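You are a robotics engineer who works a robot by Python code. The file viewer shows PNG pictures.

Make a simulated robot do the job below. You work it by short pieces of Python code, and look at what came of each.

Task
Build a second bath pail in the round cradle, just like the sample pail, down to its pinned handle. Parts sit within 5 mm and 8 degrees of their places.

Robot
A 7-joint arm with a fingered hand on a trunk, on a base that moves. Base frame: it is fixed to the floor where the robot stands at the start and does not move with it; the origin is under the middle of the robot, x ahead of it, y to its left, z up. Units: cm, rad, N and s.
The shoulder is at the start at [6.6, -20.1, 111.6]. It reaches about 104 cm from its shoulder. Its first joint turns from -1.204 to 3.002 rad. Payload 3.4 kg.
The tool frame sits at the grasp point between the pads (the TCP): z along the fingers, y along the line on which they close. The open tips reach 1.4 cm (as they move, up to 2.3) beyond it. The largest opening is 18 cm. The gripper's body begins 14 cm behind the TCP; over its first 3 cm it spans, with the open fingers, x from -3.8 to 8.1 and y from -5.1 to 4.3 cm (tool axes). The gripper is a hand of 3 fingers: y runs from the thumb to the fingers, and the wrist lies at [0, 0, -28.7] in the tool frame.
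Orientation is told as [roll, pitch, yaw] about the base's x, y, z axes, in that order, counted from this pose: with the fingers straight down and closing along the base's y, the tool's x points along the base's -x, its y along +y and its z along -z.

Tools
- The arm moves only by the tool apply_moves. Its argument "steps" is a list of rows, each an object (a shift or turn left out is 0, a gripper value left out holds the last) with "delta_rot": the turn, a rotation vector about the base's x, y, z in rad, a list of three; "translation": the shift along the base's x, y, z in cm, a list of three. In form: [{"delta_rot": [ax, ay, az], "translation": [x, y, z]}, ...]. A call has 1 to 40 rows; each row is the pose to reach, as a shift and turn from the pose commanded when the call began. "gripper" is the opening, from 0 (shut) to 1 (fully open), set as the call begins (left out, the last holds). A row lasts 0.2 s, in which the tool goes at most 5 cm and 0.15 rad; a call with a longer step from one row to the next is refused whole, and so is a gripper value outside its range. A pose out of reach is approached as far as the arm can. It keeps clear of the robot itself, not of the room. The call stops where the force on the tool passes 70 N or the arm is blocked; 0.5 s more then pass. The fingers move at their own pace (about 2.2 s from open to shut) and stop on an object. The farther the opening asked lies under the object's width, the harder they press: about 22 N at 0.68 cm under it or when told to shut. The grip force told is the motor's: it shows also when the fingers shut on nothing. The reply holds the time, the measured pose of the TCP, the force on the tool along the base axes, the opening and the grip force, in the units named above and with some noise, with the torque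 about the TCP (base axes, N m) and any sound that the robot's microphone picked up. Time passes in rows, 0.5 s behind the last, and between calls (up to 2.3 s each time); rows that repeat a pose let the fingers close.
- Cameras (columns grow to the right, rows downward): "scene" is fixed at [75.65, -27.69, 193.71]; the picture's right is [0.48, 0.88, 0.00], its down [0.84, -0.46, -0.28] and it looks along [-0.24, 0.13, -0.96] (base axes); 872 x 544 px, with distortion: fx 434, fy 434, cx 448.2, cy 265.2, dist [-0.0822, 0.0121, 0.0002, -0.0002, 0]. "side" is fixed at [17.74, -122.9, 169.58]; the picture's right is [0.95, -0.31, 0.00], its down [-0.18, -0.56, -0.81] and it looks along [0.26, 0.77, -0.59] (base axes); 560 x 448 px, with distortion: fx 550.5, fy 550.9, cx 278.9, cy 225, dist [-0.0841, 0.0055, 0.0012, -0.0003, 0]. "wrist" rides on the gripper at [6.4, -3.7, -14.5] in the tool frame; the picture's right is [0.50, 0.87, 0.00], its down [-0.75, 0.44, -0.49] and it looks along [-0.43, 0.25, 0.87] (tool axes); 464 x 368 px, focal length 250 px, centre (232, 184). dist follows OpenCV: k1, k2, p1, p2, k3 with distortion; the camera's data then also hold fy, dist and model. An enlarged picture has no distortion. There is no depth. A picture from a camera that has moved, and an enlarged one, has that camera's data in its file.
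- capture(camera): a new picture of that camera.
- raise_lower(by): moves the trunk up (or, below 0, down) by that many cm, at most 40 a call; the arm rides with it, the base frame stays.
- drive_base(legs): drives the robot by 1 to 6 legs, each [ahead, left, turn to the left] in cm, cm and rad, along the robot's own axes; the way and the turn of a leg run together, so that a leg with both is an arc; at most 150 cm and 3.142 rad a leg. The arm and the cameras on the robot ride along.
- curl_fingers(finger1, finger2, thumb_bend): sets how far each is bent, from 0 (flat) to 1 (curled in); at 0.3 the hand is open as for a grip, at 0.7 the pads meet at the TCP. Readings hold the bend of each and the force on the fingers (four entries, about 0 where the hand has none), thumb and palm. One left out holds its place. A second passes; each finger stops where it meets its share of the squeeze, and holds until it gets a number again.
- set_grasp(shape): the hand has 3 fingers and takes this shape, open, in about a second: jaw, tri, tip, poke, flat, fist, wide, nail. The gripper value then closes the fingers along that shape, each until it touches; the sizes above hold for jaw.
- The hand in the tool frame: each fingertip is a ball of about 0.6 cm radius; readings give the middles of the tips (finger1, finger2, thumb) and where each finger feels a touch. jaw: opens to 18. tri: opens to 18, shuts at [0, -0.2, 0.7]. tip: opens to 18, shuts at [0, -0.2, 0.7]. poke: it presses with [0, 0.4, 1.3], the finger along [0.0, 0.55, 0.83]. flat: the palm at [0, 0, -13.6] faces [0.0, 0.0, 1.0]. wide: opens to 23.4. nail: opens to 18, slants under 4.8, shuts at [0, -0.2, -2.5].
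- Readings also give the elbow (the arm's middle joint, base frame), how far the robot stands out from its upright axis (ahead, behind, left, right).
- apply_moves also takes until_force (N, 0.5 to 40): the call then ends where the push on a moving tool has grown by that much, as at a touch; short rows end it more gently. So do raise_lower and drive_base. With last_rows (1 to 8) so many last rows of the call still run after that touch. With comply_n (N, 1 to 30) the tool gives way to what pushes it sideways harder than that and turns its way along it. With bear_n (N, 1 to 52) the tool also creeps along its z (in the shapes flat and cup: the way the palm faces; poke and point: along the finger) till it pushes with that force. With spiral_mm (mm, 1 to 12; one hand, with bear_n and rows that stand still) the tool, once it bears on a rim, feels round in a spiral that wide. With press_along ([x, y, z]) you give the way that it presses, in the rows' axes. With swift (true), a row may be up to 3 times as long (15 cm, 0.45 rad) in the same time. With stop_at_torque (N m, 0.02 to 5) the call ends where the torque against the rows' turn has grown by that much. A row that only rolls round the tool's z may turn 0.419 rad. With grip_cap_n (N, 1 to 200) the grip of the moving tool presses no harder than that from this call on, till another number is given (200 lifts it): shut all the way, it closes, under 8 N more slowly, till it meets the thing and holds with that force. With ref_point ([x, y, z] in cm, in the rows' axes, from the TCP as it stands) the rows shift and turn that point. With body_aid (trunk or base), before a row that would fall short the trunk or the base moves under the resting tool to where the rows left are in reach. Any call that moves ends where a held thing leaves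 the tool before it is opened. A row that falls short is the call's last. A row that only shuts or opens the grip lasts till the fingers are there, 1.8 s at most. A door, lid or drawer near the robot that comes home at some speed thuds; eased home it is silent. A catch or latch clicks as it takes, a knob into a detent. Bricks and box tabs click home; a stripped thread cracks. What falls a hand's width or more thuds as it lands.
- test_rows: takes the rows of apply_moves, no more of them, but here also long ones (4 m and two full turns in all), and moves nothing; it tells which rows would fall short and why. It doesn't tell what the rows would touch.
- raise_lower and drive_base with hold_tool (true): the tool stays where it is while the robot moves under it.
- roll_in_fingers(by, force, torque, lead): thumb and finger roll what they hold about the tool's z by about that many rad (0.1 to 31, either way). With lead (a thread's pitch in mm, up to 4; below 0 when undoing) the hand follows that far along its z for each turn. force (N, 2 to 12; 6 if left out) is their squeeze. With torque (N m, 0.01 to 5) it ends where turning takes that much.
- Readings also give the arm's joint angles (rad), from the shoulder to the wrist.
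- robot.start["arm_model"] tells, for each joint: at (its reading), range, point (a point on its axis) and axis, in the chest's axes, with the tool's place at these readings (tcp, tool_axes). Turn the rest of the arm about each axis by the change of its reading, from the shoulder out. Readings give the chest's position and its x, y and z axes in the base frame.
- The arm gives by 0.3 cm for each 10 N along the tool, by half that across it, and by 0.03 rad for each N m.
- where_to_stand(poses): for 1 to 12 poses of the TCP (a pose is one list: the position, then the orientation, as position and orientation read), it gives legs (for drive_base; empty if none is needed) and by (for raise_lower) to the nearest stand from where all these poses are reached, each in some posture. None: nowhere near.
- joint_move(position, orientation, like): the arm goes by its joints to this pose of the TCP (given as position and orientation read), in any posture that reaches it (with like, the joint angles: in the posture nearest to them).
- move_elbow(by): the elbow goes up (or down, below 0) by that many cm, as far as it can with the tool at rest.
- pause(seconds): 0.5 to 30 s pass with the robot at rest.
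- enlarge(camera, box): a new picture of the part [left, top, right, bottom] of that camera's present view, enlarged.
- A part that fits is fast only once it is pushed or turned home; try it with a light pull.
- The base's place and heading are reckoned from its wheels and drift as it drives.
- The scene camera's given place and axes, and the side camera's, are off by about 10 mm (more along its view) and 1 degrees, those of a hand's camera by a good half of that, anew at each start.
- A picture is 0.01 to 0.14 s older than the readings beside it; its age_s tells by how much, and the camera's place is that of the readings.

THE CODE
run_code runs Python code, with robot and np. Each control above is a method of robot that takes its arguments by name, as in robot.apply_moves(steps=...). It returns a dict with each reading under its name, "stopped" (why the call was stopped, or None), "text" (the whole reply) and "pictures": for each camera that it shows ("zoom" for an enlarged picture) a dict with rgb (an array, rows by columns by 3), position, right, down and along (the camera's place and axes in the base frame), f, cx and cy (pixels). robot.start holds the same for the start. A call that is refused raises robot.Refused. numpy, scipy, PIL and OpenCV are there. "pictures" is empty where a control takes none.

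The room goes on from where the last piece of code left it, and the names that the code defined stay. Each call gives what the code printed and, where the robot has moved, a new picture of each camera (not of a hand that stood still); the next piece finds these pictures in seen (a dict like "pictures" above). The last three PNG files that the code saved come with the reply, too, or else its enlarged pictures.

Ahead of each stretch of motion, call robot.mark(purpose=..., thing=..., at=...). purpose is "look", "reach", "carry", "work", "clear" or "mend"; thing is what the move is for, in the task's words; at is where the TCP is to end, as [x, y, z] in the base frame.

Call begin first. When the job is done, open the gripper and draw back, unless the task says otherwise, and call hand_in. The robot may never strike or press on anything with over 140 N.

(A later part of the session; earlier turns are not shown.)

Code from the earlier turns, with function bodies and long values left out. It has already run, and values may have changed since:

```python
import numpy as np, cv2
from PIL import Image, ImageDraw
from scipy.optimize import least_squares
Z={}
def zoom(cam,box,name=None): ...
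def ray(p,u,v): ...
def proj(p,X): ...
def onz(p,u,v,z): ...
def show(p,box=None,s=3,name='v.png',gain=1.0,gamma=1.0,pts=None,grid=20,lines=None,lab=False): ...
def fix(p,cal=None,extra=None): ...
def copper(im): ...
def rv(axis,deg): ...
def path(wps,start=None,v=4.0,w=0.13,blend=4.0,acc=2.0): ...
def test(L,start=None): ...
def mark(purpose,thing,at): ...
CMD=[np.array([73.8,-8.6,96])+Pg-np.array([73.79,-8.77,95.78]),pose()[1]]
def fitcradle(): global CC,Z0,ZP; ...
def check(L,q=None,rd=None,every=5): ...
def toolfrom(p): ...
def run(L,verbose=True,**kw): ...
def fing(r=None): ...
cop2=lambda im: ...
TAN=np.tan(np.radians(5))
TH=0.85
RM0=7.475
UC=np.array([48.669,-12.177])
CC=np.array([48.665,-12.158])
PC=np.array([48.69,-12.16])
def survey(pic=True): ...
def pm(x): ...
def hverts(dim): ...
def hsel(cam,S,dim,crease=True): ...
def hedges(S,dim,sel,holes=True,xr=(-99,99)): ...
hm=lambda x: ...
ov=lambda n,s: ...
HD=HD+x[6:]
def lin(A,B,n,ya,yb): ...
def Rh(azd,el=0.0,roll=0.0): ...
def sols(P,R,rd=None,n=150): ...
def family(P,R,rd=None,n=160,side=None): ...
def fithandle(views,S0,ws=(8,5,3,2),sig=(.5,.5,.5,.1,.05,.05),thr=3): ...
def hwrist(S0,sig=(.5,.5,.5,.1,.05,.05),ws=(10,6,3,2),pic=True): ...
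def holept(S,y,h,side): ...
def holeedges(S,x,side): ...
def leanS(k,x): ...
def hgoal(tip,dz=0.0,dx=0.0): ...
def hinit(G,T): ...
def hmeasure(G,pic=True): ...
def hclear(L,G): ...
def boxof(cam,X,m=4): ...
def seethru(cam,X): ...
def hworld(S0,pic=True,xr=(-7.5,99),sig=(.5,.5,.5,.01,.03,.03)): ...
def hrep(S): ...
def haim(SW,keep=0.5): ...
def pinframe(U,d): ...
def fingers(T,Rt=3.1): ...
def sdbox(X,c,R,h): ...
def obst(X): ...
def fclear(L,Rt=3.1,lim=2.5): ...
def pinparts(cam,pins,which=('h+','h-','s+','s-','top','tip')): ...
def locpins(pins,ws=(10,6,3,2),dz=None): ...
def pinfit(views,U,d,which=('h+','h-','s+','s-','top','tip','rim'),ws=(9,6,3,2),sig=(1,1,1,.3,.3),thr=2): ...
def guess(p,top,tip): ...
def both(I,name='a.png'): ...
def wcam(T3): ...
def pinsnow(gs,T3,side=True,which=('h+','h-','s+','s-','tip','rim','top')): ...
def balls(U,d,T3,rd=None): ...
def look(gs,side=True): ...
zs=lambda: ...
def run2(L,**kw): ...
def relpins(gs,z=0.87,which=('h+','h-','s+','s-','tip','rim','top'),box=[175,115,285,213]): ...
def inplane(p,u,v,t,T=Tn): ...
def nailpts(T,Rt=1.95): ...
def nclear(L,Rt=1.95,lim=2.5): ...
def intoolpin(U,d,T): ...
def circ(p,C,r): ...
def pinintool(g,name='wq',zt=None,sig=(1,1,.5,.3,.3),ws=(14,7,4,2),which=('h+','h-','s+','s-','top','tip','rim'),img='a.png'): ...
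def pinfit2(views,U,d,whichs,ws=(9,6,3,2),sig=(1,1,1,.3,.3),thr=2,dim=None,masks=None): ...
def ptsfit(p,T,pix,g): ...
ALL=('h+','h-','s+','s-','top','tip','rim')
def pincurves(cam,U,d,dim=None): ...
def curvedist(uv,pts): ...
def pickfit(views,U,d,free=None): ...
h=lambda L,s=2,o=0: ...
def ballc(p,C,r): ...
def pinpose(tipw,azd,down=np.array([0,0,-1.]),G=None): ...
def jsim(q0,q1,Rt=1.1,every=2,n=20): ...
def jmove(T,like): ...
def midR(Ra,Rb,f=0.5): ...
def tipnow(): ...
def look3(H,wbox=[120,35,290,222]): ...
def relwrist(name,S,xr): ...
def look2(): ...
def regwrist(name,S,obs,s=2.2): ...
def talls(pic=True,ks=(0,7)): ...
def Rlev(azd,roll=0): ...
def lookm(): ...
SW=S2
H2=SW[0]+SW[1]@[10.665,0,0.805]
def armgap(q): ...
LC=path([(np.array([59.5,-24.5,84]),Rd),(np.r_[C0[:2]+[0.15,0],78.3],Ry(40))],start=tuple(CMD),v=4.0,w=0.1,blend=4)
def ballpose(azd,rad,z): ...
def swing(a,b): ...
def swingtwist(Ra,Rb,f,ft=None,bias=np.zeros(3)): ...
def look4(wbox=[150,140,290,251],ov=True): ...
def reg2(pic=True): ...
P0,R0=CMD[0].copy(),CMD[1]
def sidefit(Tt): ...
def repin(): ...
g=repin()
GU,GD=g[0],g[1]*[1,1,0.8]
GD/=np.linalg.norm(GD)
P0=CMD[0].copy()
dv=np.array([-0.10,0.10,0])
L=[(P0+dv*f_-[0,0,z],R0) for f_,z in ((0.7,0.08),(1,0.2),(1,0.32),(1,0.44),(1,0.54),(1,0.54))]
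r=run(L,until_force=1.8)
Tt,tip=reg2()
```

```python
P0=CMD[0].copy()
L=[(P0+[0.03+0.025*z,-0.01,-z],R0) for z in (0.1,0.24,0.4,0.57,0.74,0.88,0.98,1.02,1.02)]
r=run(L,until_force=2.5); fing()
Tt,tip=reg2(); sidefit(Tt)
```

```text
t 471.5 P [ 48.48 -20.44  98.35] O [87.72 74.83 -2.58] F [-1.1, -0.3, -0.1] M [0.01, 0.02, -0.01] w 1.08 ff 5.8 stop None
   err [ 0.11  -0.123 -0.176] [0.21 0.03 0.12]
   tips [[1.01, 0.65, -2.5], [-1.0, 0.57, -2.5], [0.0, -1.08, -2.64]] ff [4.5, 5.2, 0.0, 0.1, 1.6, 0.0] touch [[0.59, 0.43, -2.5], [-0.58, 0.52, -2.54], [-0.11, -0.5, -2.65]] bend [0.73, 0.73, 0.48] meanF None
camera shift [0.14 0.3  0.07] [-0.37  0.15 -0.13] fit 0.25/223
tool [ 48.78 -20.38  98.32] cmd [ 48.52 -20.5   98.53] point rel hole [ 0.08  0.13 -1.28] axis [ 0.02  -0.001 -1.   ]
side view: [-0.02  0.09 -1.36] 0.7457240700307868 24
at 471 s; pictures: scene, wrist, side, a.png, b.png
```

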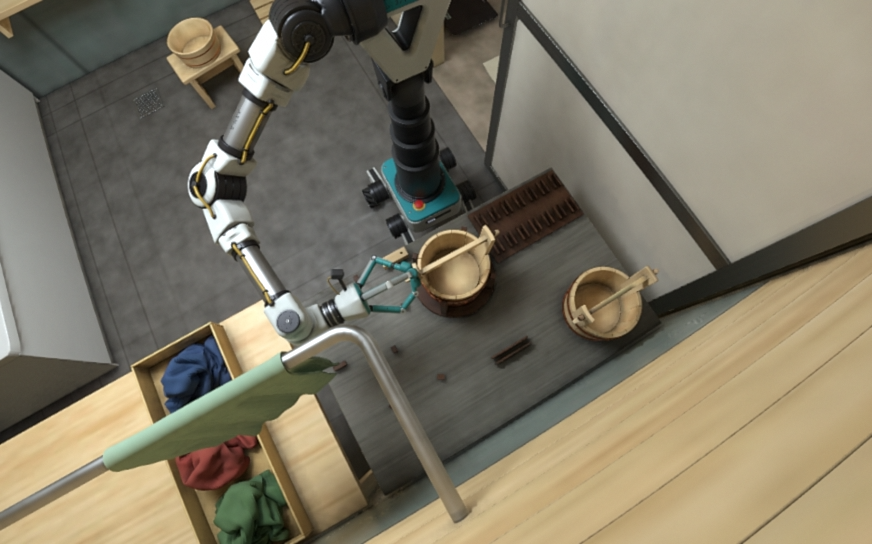

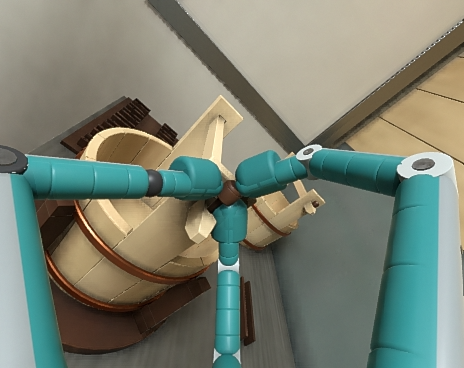

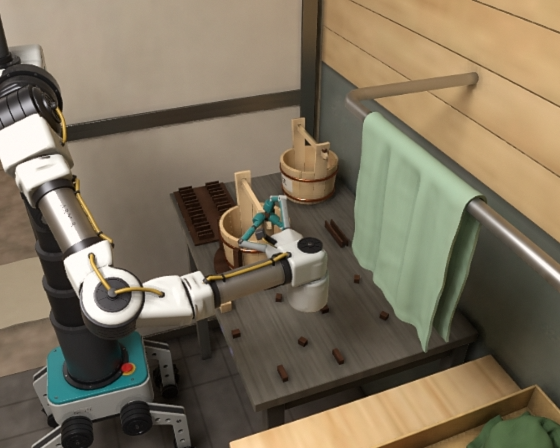

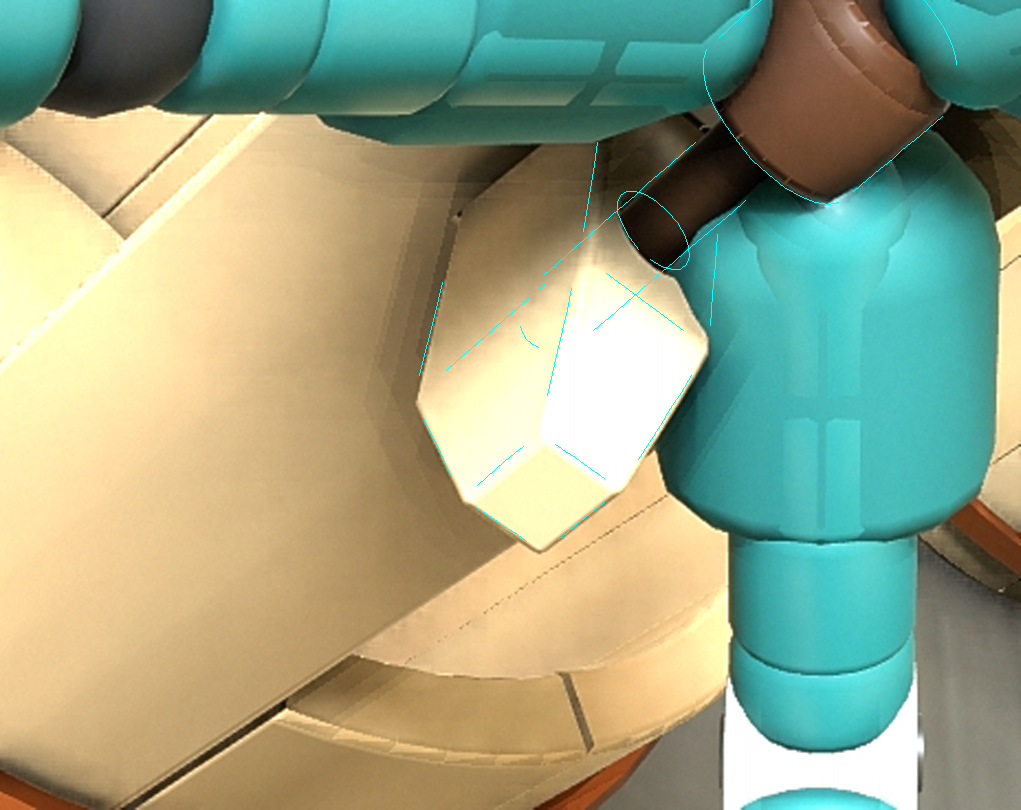

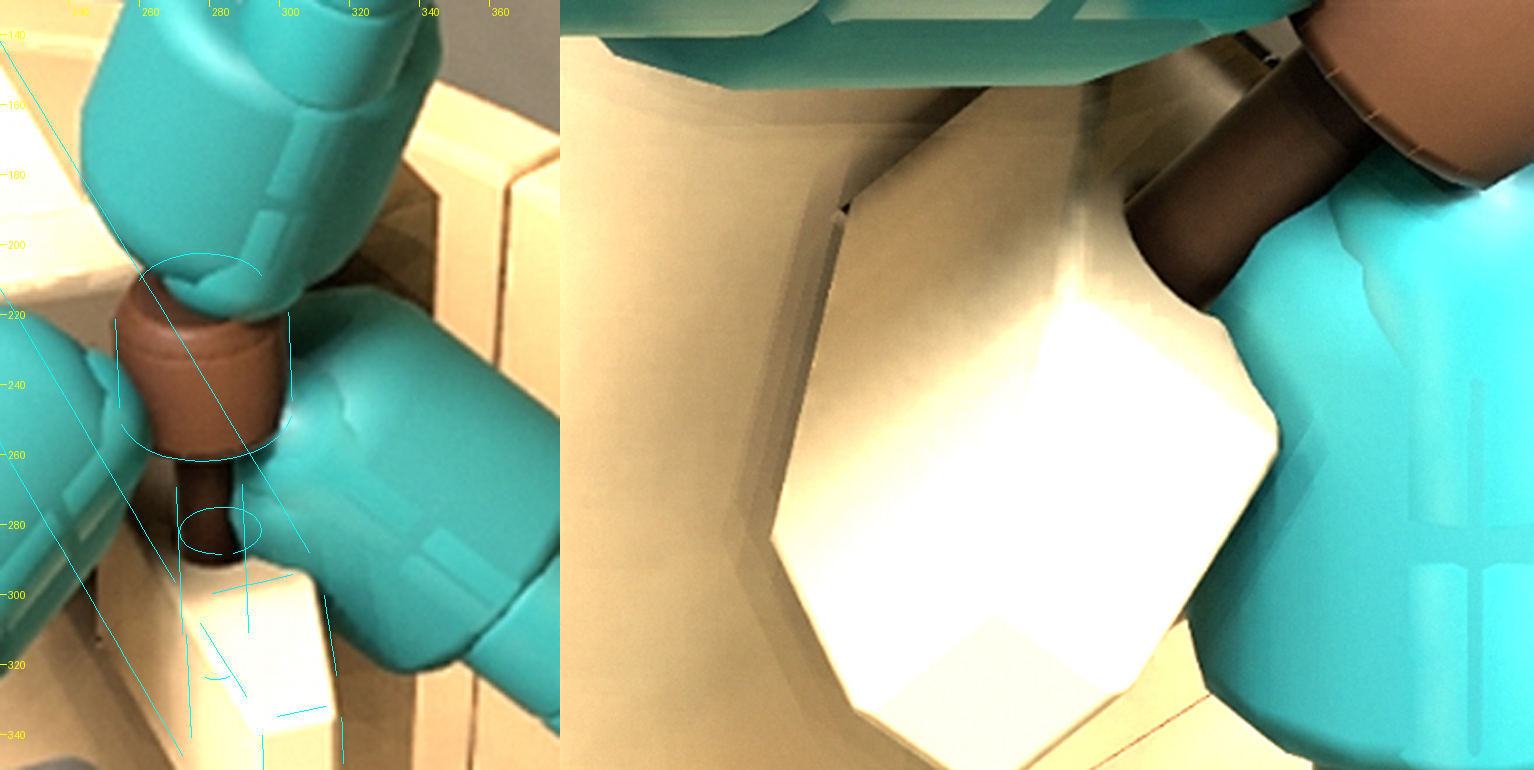

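```python
P0=CMD[0].copy()
mark('clear','pin',P0+[0,-6,3])
r=run2([(P0+[0,0,0.15],R0),(P0+[0,0,0.3],R0)])
r=run2([(P0+[0,0,0.35],R0),(P0+[0,-0.03,0.5],R0),(P0+[0,-0.05,0.55],R0)],gripper=1.7/18); fing()
zoom('wrist',[150,140,290,251],'iw0')
r=run2([(P0+[0,-0.1,0.8],R0),(P0+[0,-0.15,0.9],R0),(P0+[0,-0.15,0.9],R0)],gripper=2.8/18); fing()
zoom('wrist',[150,140,290,251],'iw')
both([show(Z[n],s=2,name=None,grid=0,gain=1.5) for n in ('iw0','iw')])
```

```text
t 472.2 P [ 48.32 -20.36  98.76] O [87.61 74.89 -2.58] F [0.4, 0.2, 0.3] M [-0.01, 0.0, 0.02] w 1.06 ff 5.0 stop None
   err [-0.05  -0.043 -0.066] [0.18 0.09 0.23]
t 473.6 P [ 48.45 -20.49  98.96] O [87.78 74.77 -2.58] F [0.3, 0.5, 0.4] M [0.0, 0.01, -0.02] w 1.63 ff 0.0 stop None
   err [ 0.08  -0.123 -0.116] [ 0.22 -0.03  0.07]
   tips [[1.26, 0.68, -2.58], [-1.29, 0.68, -2.46], [-0.07, -1.54, -2.51]] ff [0.0, 0.1, 0.1, 0.0, 0.0, 0.0] touch None bend [0.71, 0.71, 0.48] meanF None
t 474.3 P [ 48.47 -20.5   99.34] O [87.55 74.89 -2.64] F [-0.5, -0.4, 0.0] M [-0.02, -0.01, -0.03] w 2.79 ff 0.0 stop None
   err [ 0.1   -0.033 -0.086] [0.16 0.09 0.23]
   tips [[1.73, 1.06, -2.45], [-1.85, 1.02, -2.4], [-0.01, -2.09, -2.5]] ff [0.0, 0.0, 0.1, 0.1, 0.1, 0.0] touch None bend [0.69, 0.69, 0.48] meanF None
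at 474 s; pictures: scene, wrist, side, a.png
```

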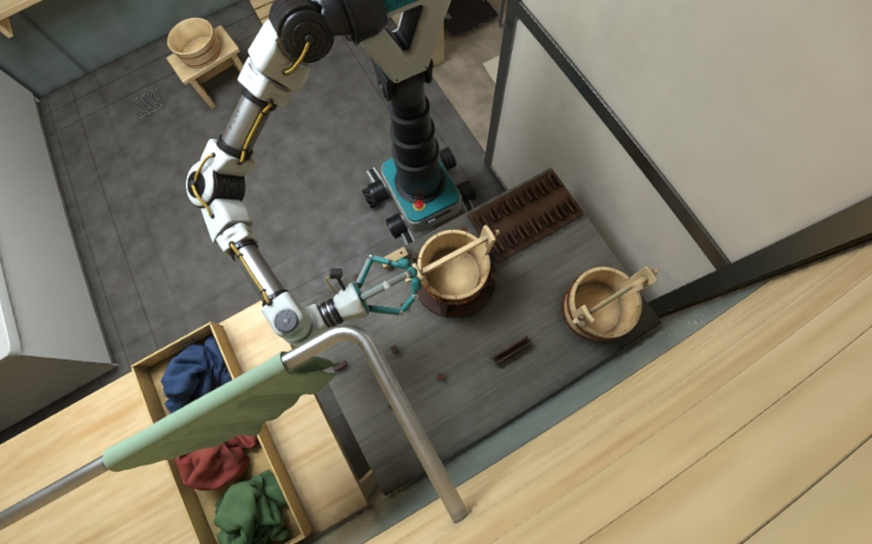

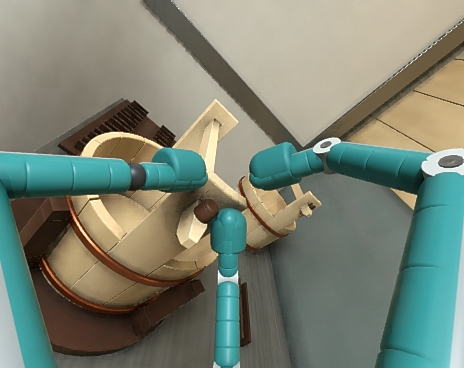

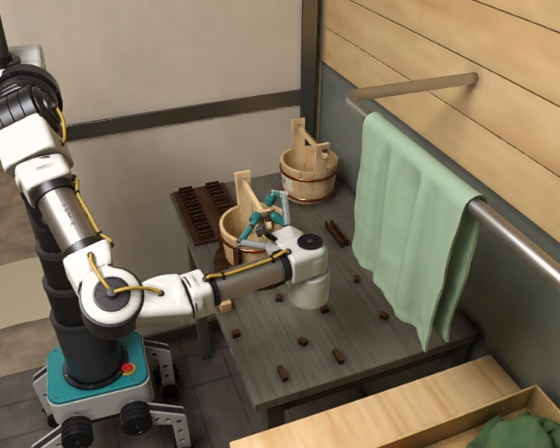

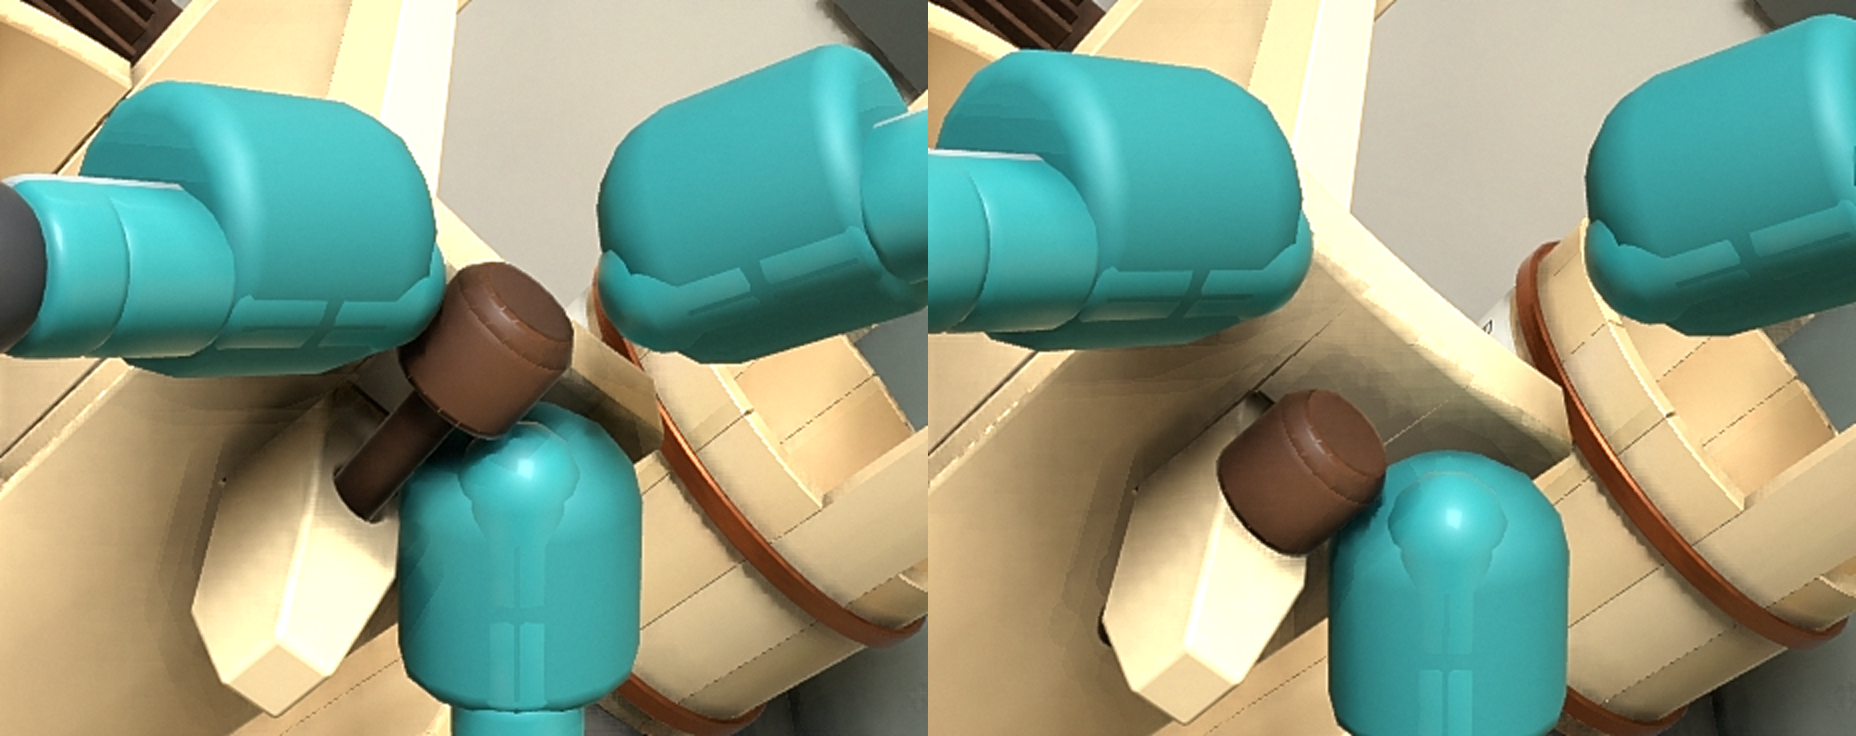

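```python
P0=CMD[0].copy()
Re=rv([0,0,1],-22)@R0; Pe=np.array([35.,-35.,105.])
L=path([(P0+[0.15,-3.0,0.6],R0,2.0),(P0+[-1.5,-8,3],R0),(Pe,Re)],start=(P0,R0),v=4.0,w=0.1,blend=3)
t_=test(L); print(len(L),t_); assert t_.startswith('every'); nclear(L,2.05,3); check(L,every=0)
j=next(i for i,T in enumerate(L) if T[0][1]<-30); print(j); fclear(L[j:],9.6,5)
mark('clear','pin',Pe)
r=run2(L[:j+1]); r=run2(L[j+1:]+[L[-1]]*4,gripper=1.0); fing(); print(r['elbow'])
STn=talls(pic=False); S2=hworld(SW,pic=False,xr=(-9.5,9.5)); survey(pic=False)
zoom('scene',[395,215,515,320],'f1'); zoom('side',[200,160,320,295],'f2')
show(Z['f1'],s=1.6,name='a.png',grid=0); show(Z['f2'],s=2.2,name='b.png',grid=0)
```

```text
9 every row is in reach
fingertips at the last pose, as now bent (base frame): [[34.4, -37.3, 107.0], [35.3, -37.6, 103.5], [32.1, -36.4, 104.4]]
{'tall': (1.32, 0, 28), 'handle': (0.44, 0, 28)}
{'fore-towel': 4.2, 'hand-towel': 4.6}
4
{}
t 476.0 P [ 43.42 -30.64 103.15] O [87.15 74.89 -9.4 ] F [0.0, 0.2, 0.2] M [-0.01, -0.02, 0.02] w 2.81 ff 0.0 stop None
   err [-0.033 -0.367 -0.008] [0.07 0.09 0.11]
t 478.5 P [ 34.97 -35.18 104.86] O [ 87.43  74.94 -24.52] F [-0.8, 0.2, 0.7] M [0.0, -0.02, -0.01] w 17.98 ff 0.1 stop None
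   err [ 0.12 -0.36 -0.14] [0.18 0.08 0.45]
   tips [[8.23, 4.87, 0.69], [-8.24, 4.87, 0.81], [0.0, -9.68, 0.83]] ff [0.0, 0.0, 0.1, 0.0, 0.0, 0.1] touch None bend [0.3, 0.3, 0.28] meanF [-0.16, 0.01, 0.14]
[-10.99, -52.52, 112.46]
k 0 search 0.20 0.05 top (out,tang,up) [0.18 0.02 0.03] fit 0.40/168
k 7 search 0.15 -0.25 top (out,tang,up) [ 0.21 -0.23  0.01] fit 0.36/157
   tip (along,left,up) [21.823 -0.199 -0.162] grip [-0.176 -0.04  -0.16 ] at hole0 [-0.041 -0.16 ] at hole7 [-0.175 -0.162] roll 1.1
   fit 0.24/283
 k0 r+0.15 t+0.02 | k1 r+0.04 t-0.33 | k2 r+0.08 t+0.05 | k3 r+0.13 t-0.05 | k4 r+0.13 t-0.01 | k5 r+0.14 t+0.01 | k6 r+0.11 t-0.11 | k7 r+0.22 t-0.20 | k8 r-0.01 t-0.17 | k9 r-0.04 t-0.08 | k10 r-0.05 t-0.09 | k11 r-0.06 t-0.20 | k12 r-0.09 t-0.18 | k13 r+0.09 t-0.15 |
  bottom moved [0.043 0.03 ] 54
at 479 s; pictures: scene, wrist, side, a.png, b.png
```

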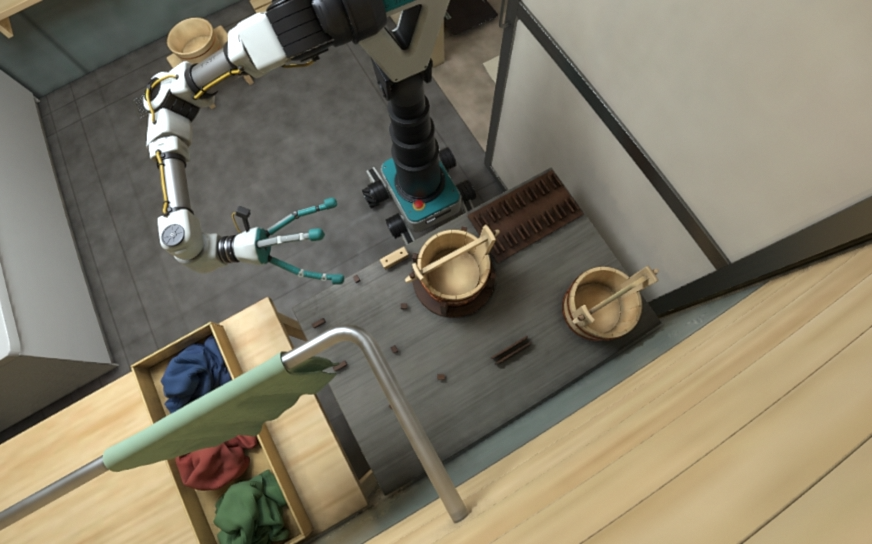

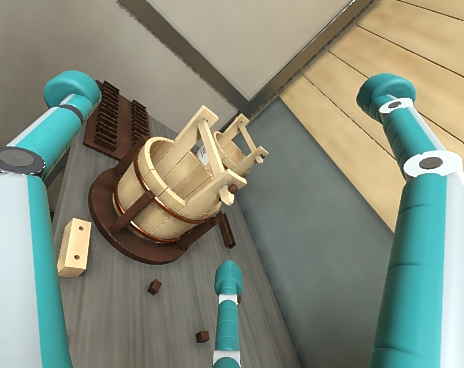

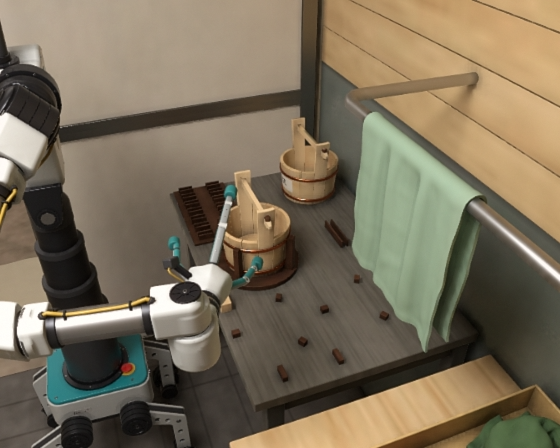

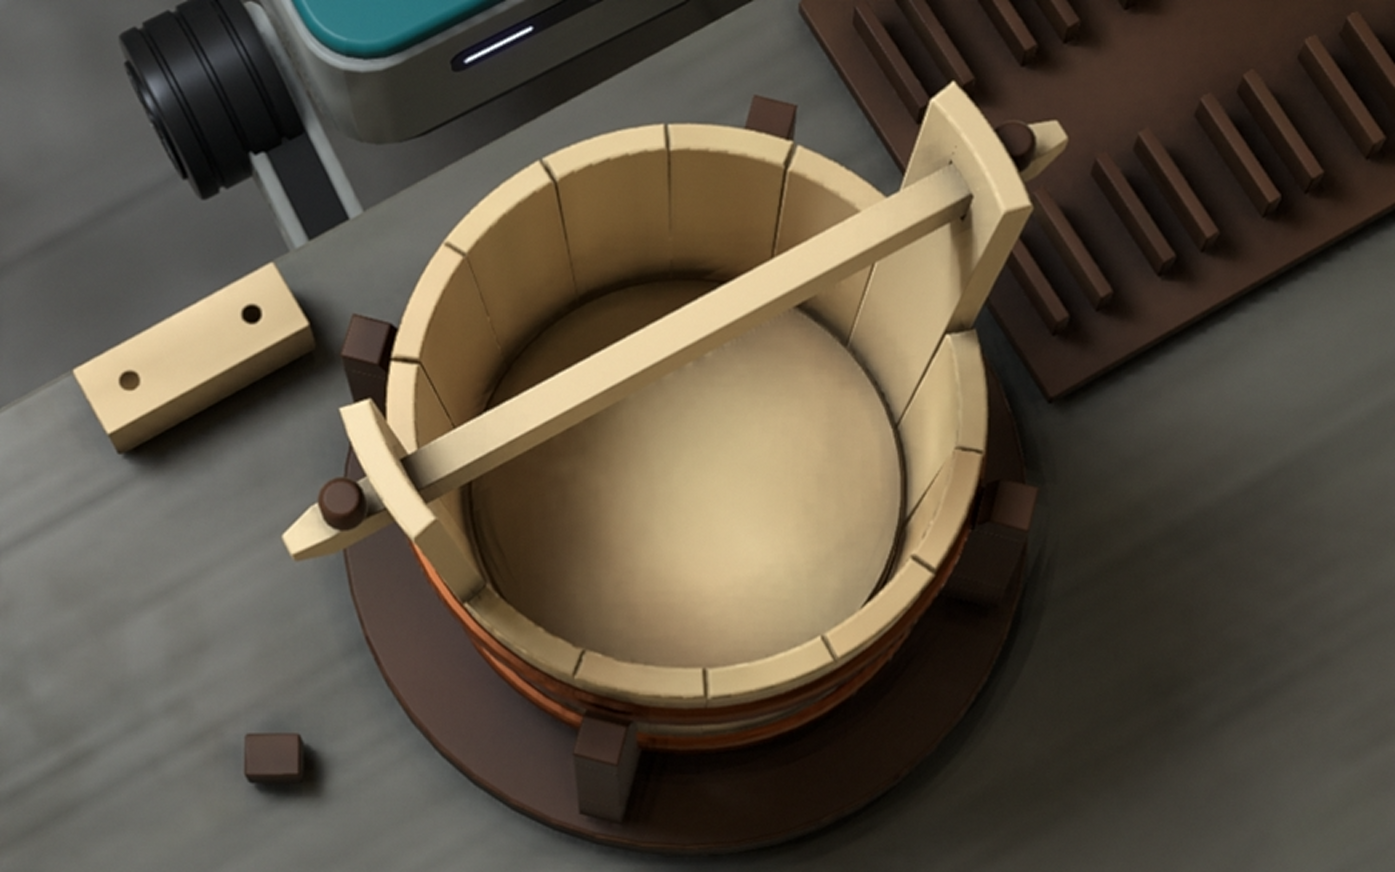

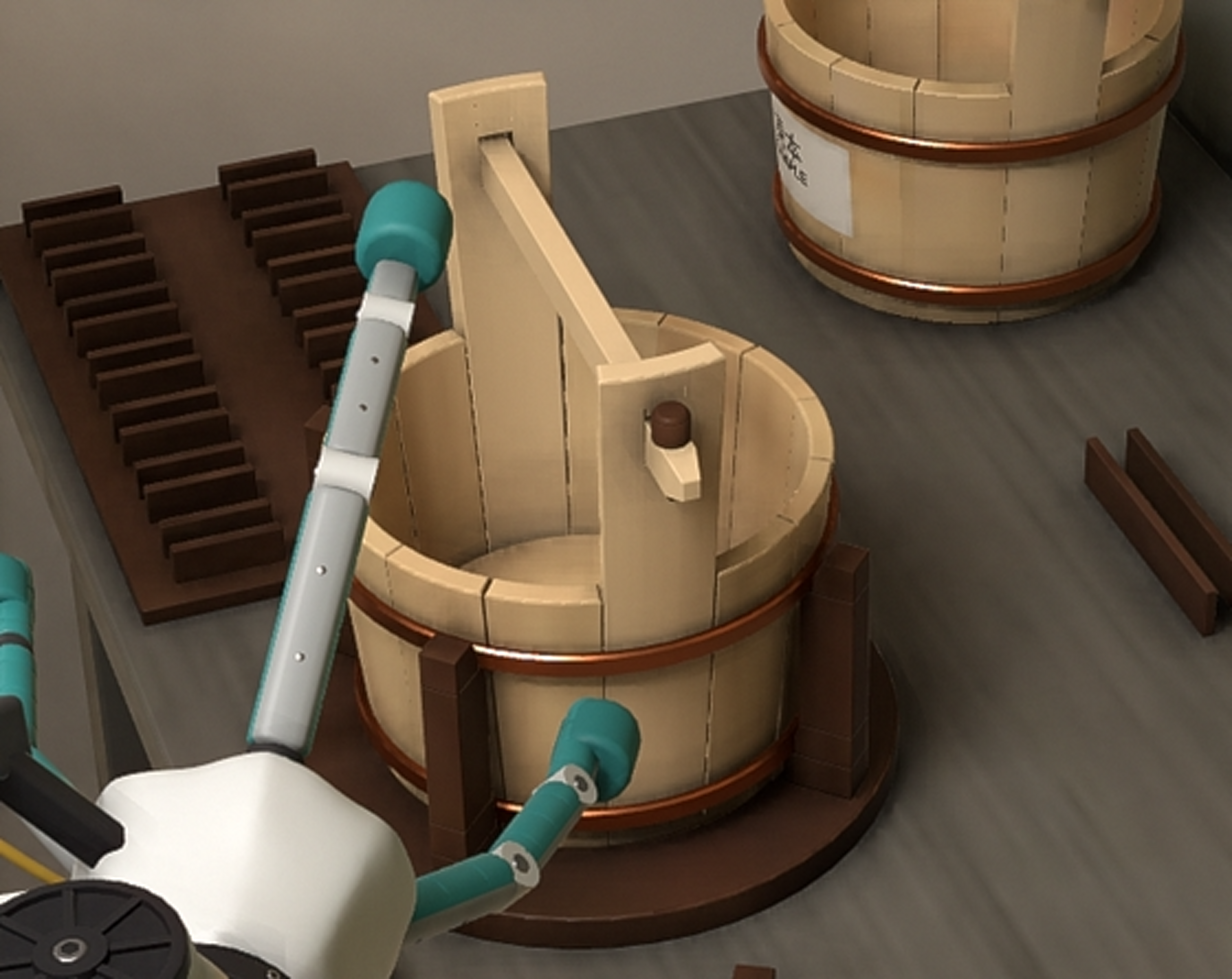

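```python
print(UC,LC,PC,Z0,RM0,TH)
zoom('side',[262,112,362,208],'g1'); zoom('side',[208,165,308,290],'g2'); zoom('scene',[555,250,670,350],'g3'); zoom('wrist',[85,95,275,270],'g4')
both([show(Z['g1'],s=1.7,name=None,grid=40),show(Z['g2'],s=1.7,name=None,grid=40)],'a.png'); show(Z['g3'],s=1.4,name='b.png',grid=40); show(Z['g4'],s=2.4,name='c.png',grid=0,gain=1.2)
```

```text
[ 48.669 -12.177] [(array([ 59.5  , -24.5  ,  98.774]), array([[-0.616, -0.788, -0.   ],
       [-0.788,  0.616, -0.   ],
       [ 0.   ,  0.   , -1.   ]])), (array([ 59.5  , -24.5  ,  95.628]), array([[-0.616, -0.788, -0.   ],
       [-0.788,  0.616, -0.   ],
       [ 0.   ,  0.   , -1.   ]])), (array([ 59.5  , -24.5  ,  91.698]), array([[-0.616, -0.788, -0.   ],
       [-0.788,  0.616, -0.   ],
       [ 0.   ,  0.   , -1.   ]])), (array([ 59.5  , -24.5  ,  87.768]), array([[-0.616, -0.788, -0.   ],
       [-0.788,  0.616, -0.   ],
       [ 0.   ,  0.   , -1.   ]])), (array([ 59.391, -24.502,  83.843]), array([[-0.627, -0.779, -0.   ],
       [-0.779,  0.627, -0.   ],
       [ 0.   , -0.   , -1.   ]])), (array([ 58.639, -24.517,  80.957]), array([[-0.7  , -0.714,  0.   ],
       [-0.714,  0.7  ,  0.   ],
       [-0.   ,  0.   , -1.   ]])), (array([ 58.079, -24.528,  78.976]), array([[-0.75 , -0.662,  0.   ],
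       [-0.662,  0.75 ,  0.   ],
       [-0.   ,  0.   , -1.   ]])), (array([ 57.887, -24.532,  78.3  ]), array([[-0.766, -0.643,  0.   ],
       [-0.643,  0.766,  0.   ],
       [-0.   ,  0.   , -1.   ]]))] [ 48.69 -12.16] 77.38403407110084 7.475 0.85
at 479 s; pictures: a.png, b.png, c.png
```

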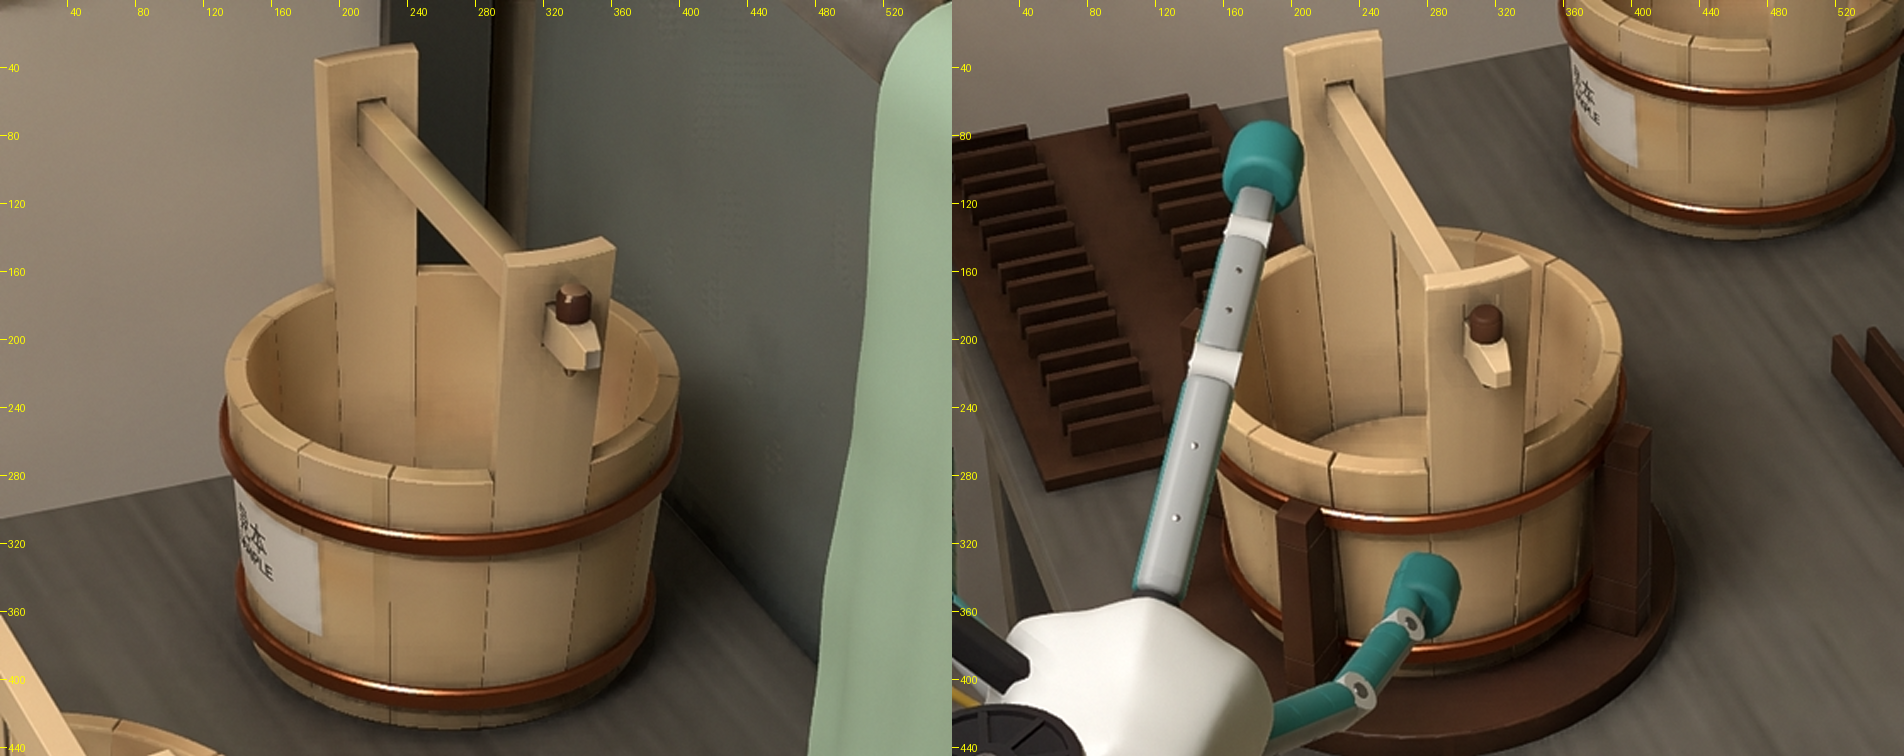

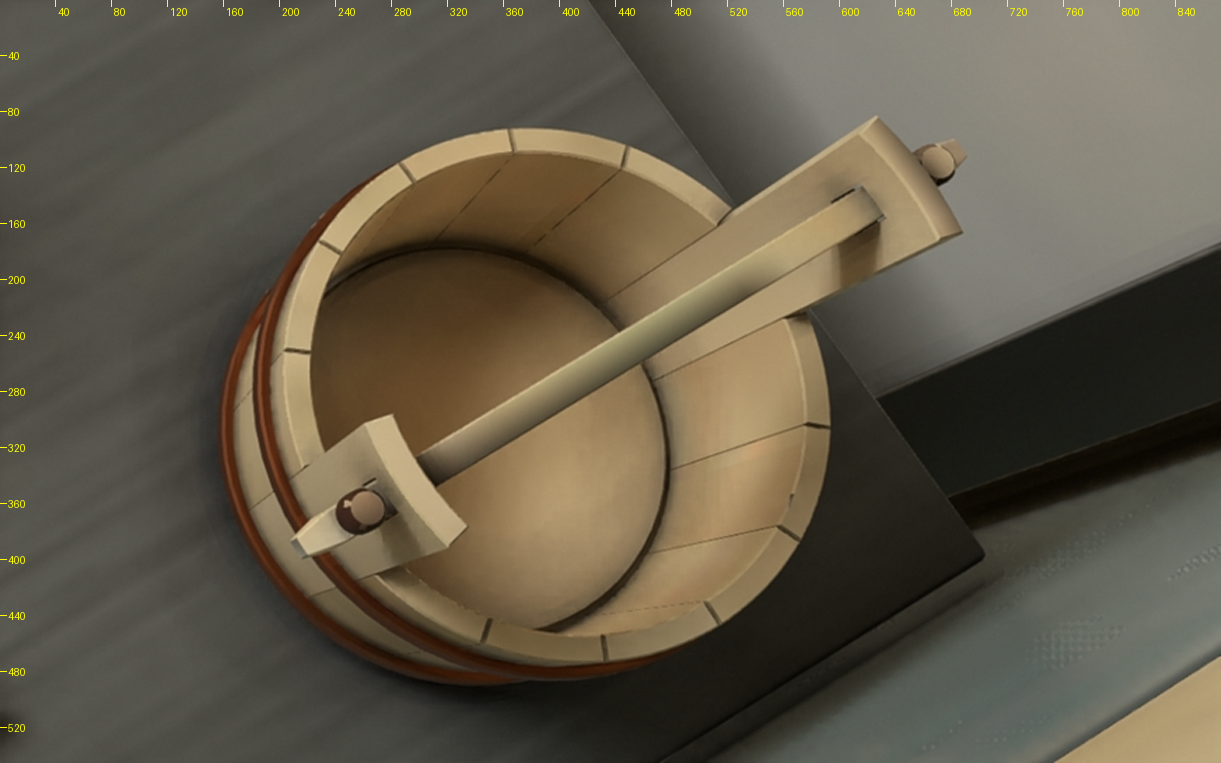

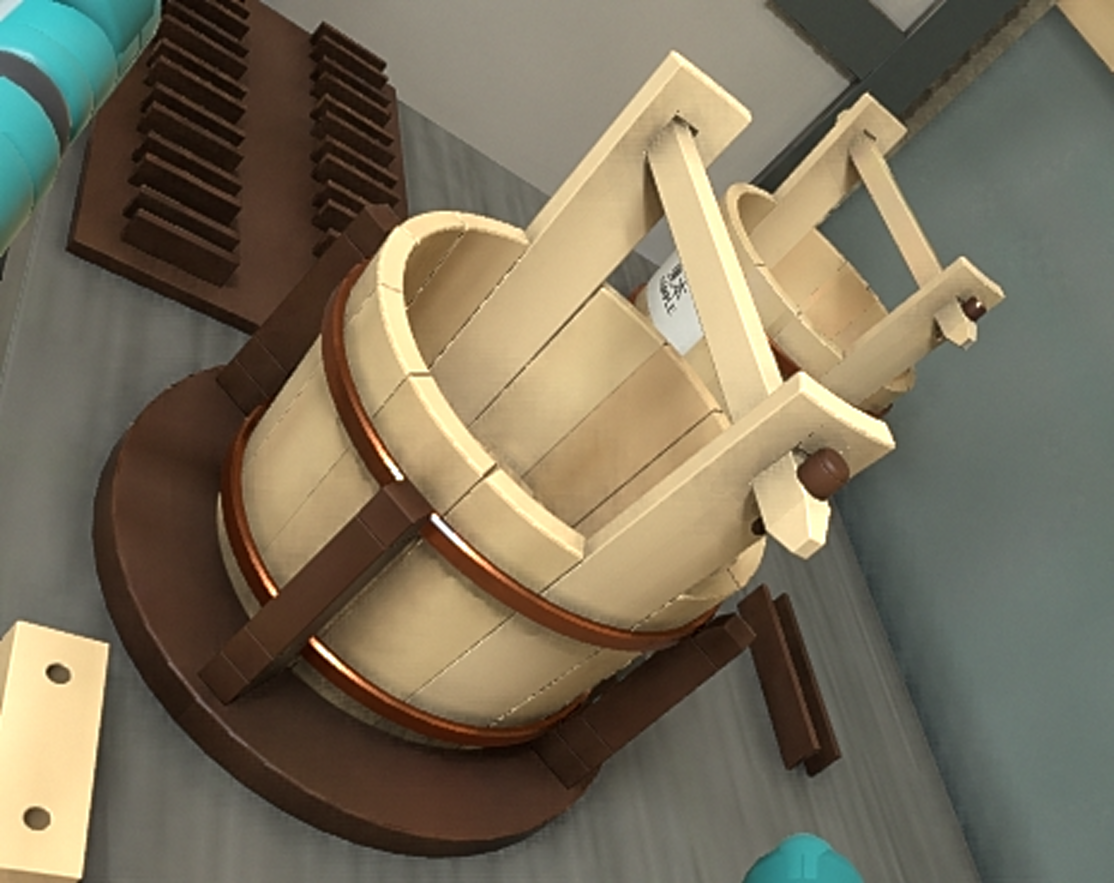

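```python
def cone_h(p,u,v,c,z0,dr):
    o,d=ray(p,u,v); t=np.linspace(50,200,30001); X=o+t[:,None]*d; r=np.linalg.norm(X[:,:2]-c,axis=1); ins=r<RM0+TH/2+TAN*(X[:,2]-z0)+dr
    return X[np.argmax(ins)] if ins.any() else None
g1,g2,g3=fix('g1'),fix('g2'),fix('g3')
pts=[onz(g3,(u+.5)/1.4,(v+.5)/1.4,76+11.95) for u,v in [(511,128),(629,145),(400,163),(830,427),(800,541),(720,624),(606,662)]]; pts=np.array(pts)[:,:2]
S=least_squares(lambda x:np.linalg.norm(pts-x[:2],axis=1)-x[2],[74.7,16.7,9]); SC=S.x[:2]; print('sample centre',S.x,'model rim r',RM0+TH/2+TAN*11.95)
for nm,p,c,z0,cols in (('sample',g1,SC,76.0,range(190,340,25)),('built',g2,PC,Z0,(232,245,258,300,315,330,345))):
    m=copper(p['rgb'])|cop2(p['rgb']); out=[]
    for u in cols:
        vs=np.nonzero(m[:,u-1:u+2].sum(1)>=2)[0]; vs=vs[vs>255]
        runs=np.split(vs,np.nonzero(np.diff(vs)>6)[0]+1); hs=[]
        for r_ in runs:
            if len(r_)>=5:
                X=cone_h(p,u+.5,r_[-1]+1,c,z0,0.3); hs.append(None if X is None else round(float(X[2]-z0),2))
        out.append(hs)
    print(nm,'lower edges of the hoops',out)
print('sample rim',cone_h(g1,(391.5)/1.7,481/1.7,SC,76.,0)[2]-76,'foot',cone_h(g1,470/1.7,729/1.7,SC,76.,0)[2]-76)
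print('built rim',cone_h(g2,(1400-952)/1.7,473/1.7,PC,Z0,0)[2]-Z0,'foot',cone_h(g2,(1440-952)/1.7,676/1.7,PC,Z0,0)[2]-Z0)
zoom('scene',[478,220,508,244],'p1'); zoom('scene',[400,264,430,288],'p2'); zoom('side',[256,205,284,231],'p3')
Image.fromarray(np.hstack([cv2.resize(Z[n]['rgb'],(600,int(600*Z[n]['rgb'].shape[0]/Z[n]['rgb'].shape[1])))[:370] for n in ('p1','p2','p3')])).save('a.png')
ps=fix('p1'); H1=S2[0]+S2[1]@[-10.665,0,0.805]; H2=S2[0]+S2[1]@[10.665,0,0.805]
for n,H in (('p1',H1),('p2',H2)):
    p=fix(n); U,d,e,k=pinfit([p],H,-S2[1][:,2],which=('h+','h-','top','rim'),ws=(5,3),sig=(.05,.05,.5,.02,.02)); print(n,'head underside over handle top %.2f'%(U-H)[2],e,k)
print('handle centre',S2[0],'cradle',CC)
```

```text
sample centre [74.731 16.752  8.917] model rim r 8.945489529134791
sample lower edges of the hoops [[8.76, 1.39], [8.76, 1.39], [8.77, 1.33], [8.82, 1.37], [8.75, 1.35], [8.82, 1.41]]
built lower edges of the hoops [[8.66, -4.37], [8.74, -4.06], [8.72, -3.35], [8.75, 1.37, -3.26], [8.74, 1.43, -3.11], [8.79, 1.33, -3.56], [8.78, 1.43, -3.86]]
sample rim 11.850762476915904 foot 0.22532067318883264
built rim 11.889576960459394 foot 0.2980690528865608
p1 head underside over handle top -0.09 0.38907786818687246 27
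p2 head underside over handle top 0.07 0.478418275728265 50
handle centre [ 48.533 -12.263  95.999] cradle [ 48.665 -12.158]
at 479 s; pictures: a.png
```

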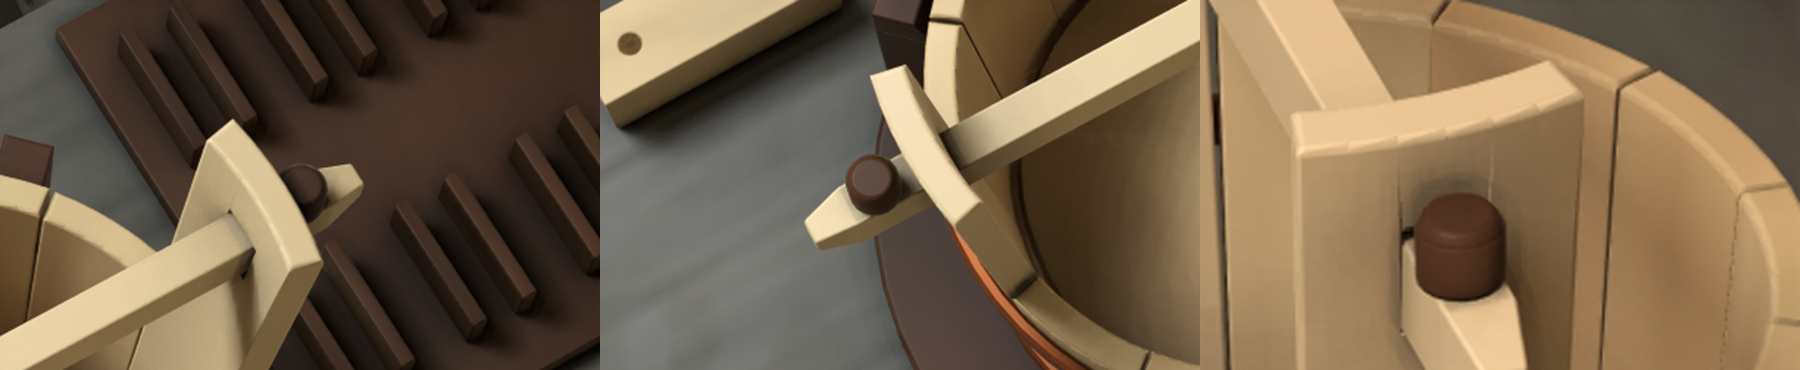

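```python
now=robot.capture(camera='scene')['pictures']['scene']['rgb'].astype(float); st0=robot.start['pictures']['scene']['rgb'].astype(float)
nows=robot.capture(camera='side')['pictures']['side']['rgb'].astype(float); st1=robot.start['pictures']['side']['rgb'].astype(float)
df=lambda a,b:np.clip(np.abs(a*b.mean()/a.mean()-b).max(2)*3,0,255).astype(np.uint8)
Image.fromarray(np.hstack([df(now,st0)[:448],df(nows,st1)])).save('a.png')
Image.fromarray(np.vstack([st0,now]).astype(np.uint8)).save('b.png')
```

```text
at 479 s; pictures: a.png, b.png
```

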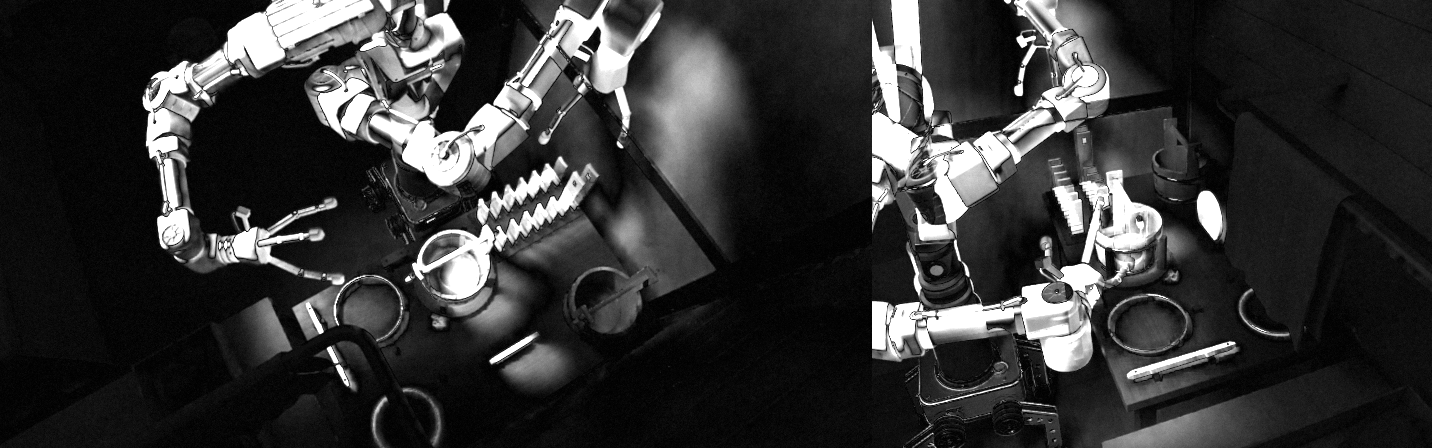

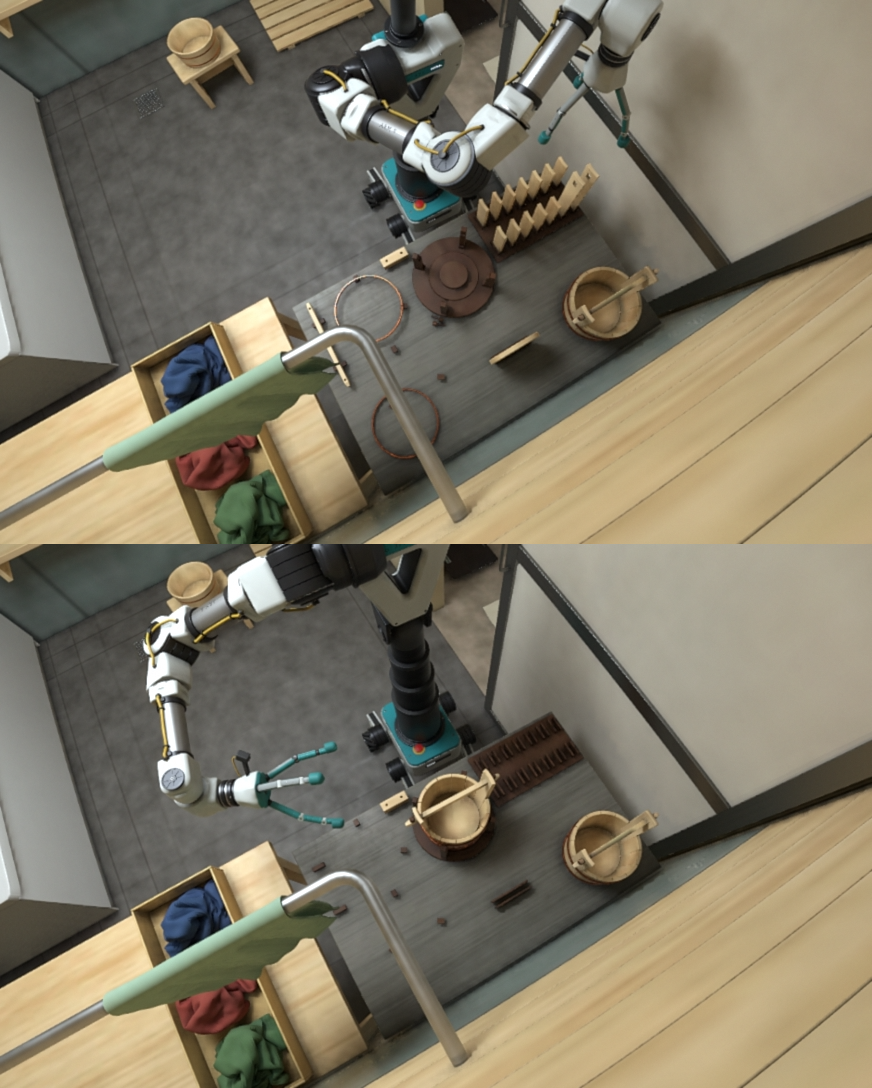

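Request:
hand_in()

```text
Handed in.
```

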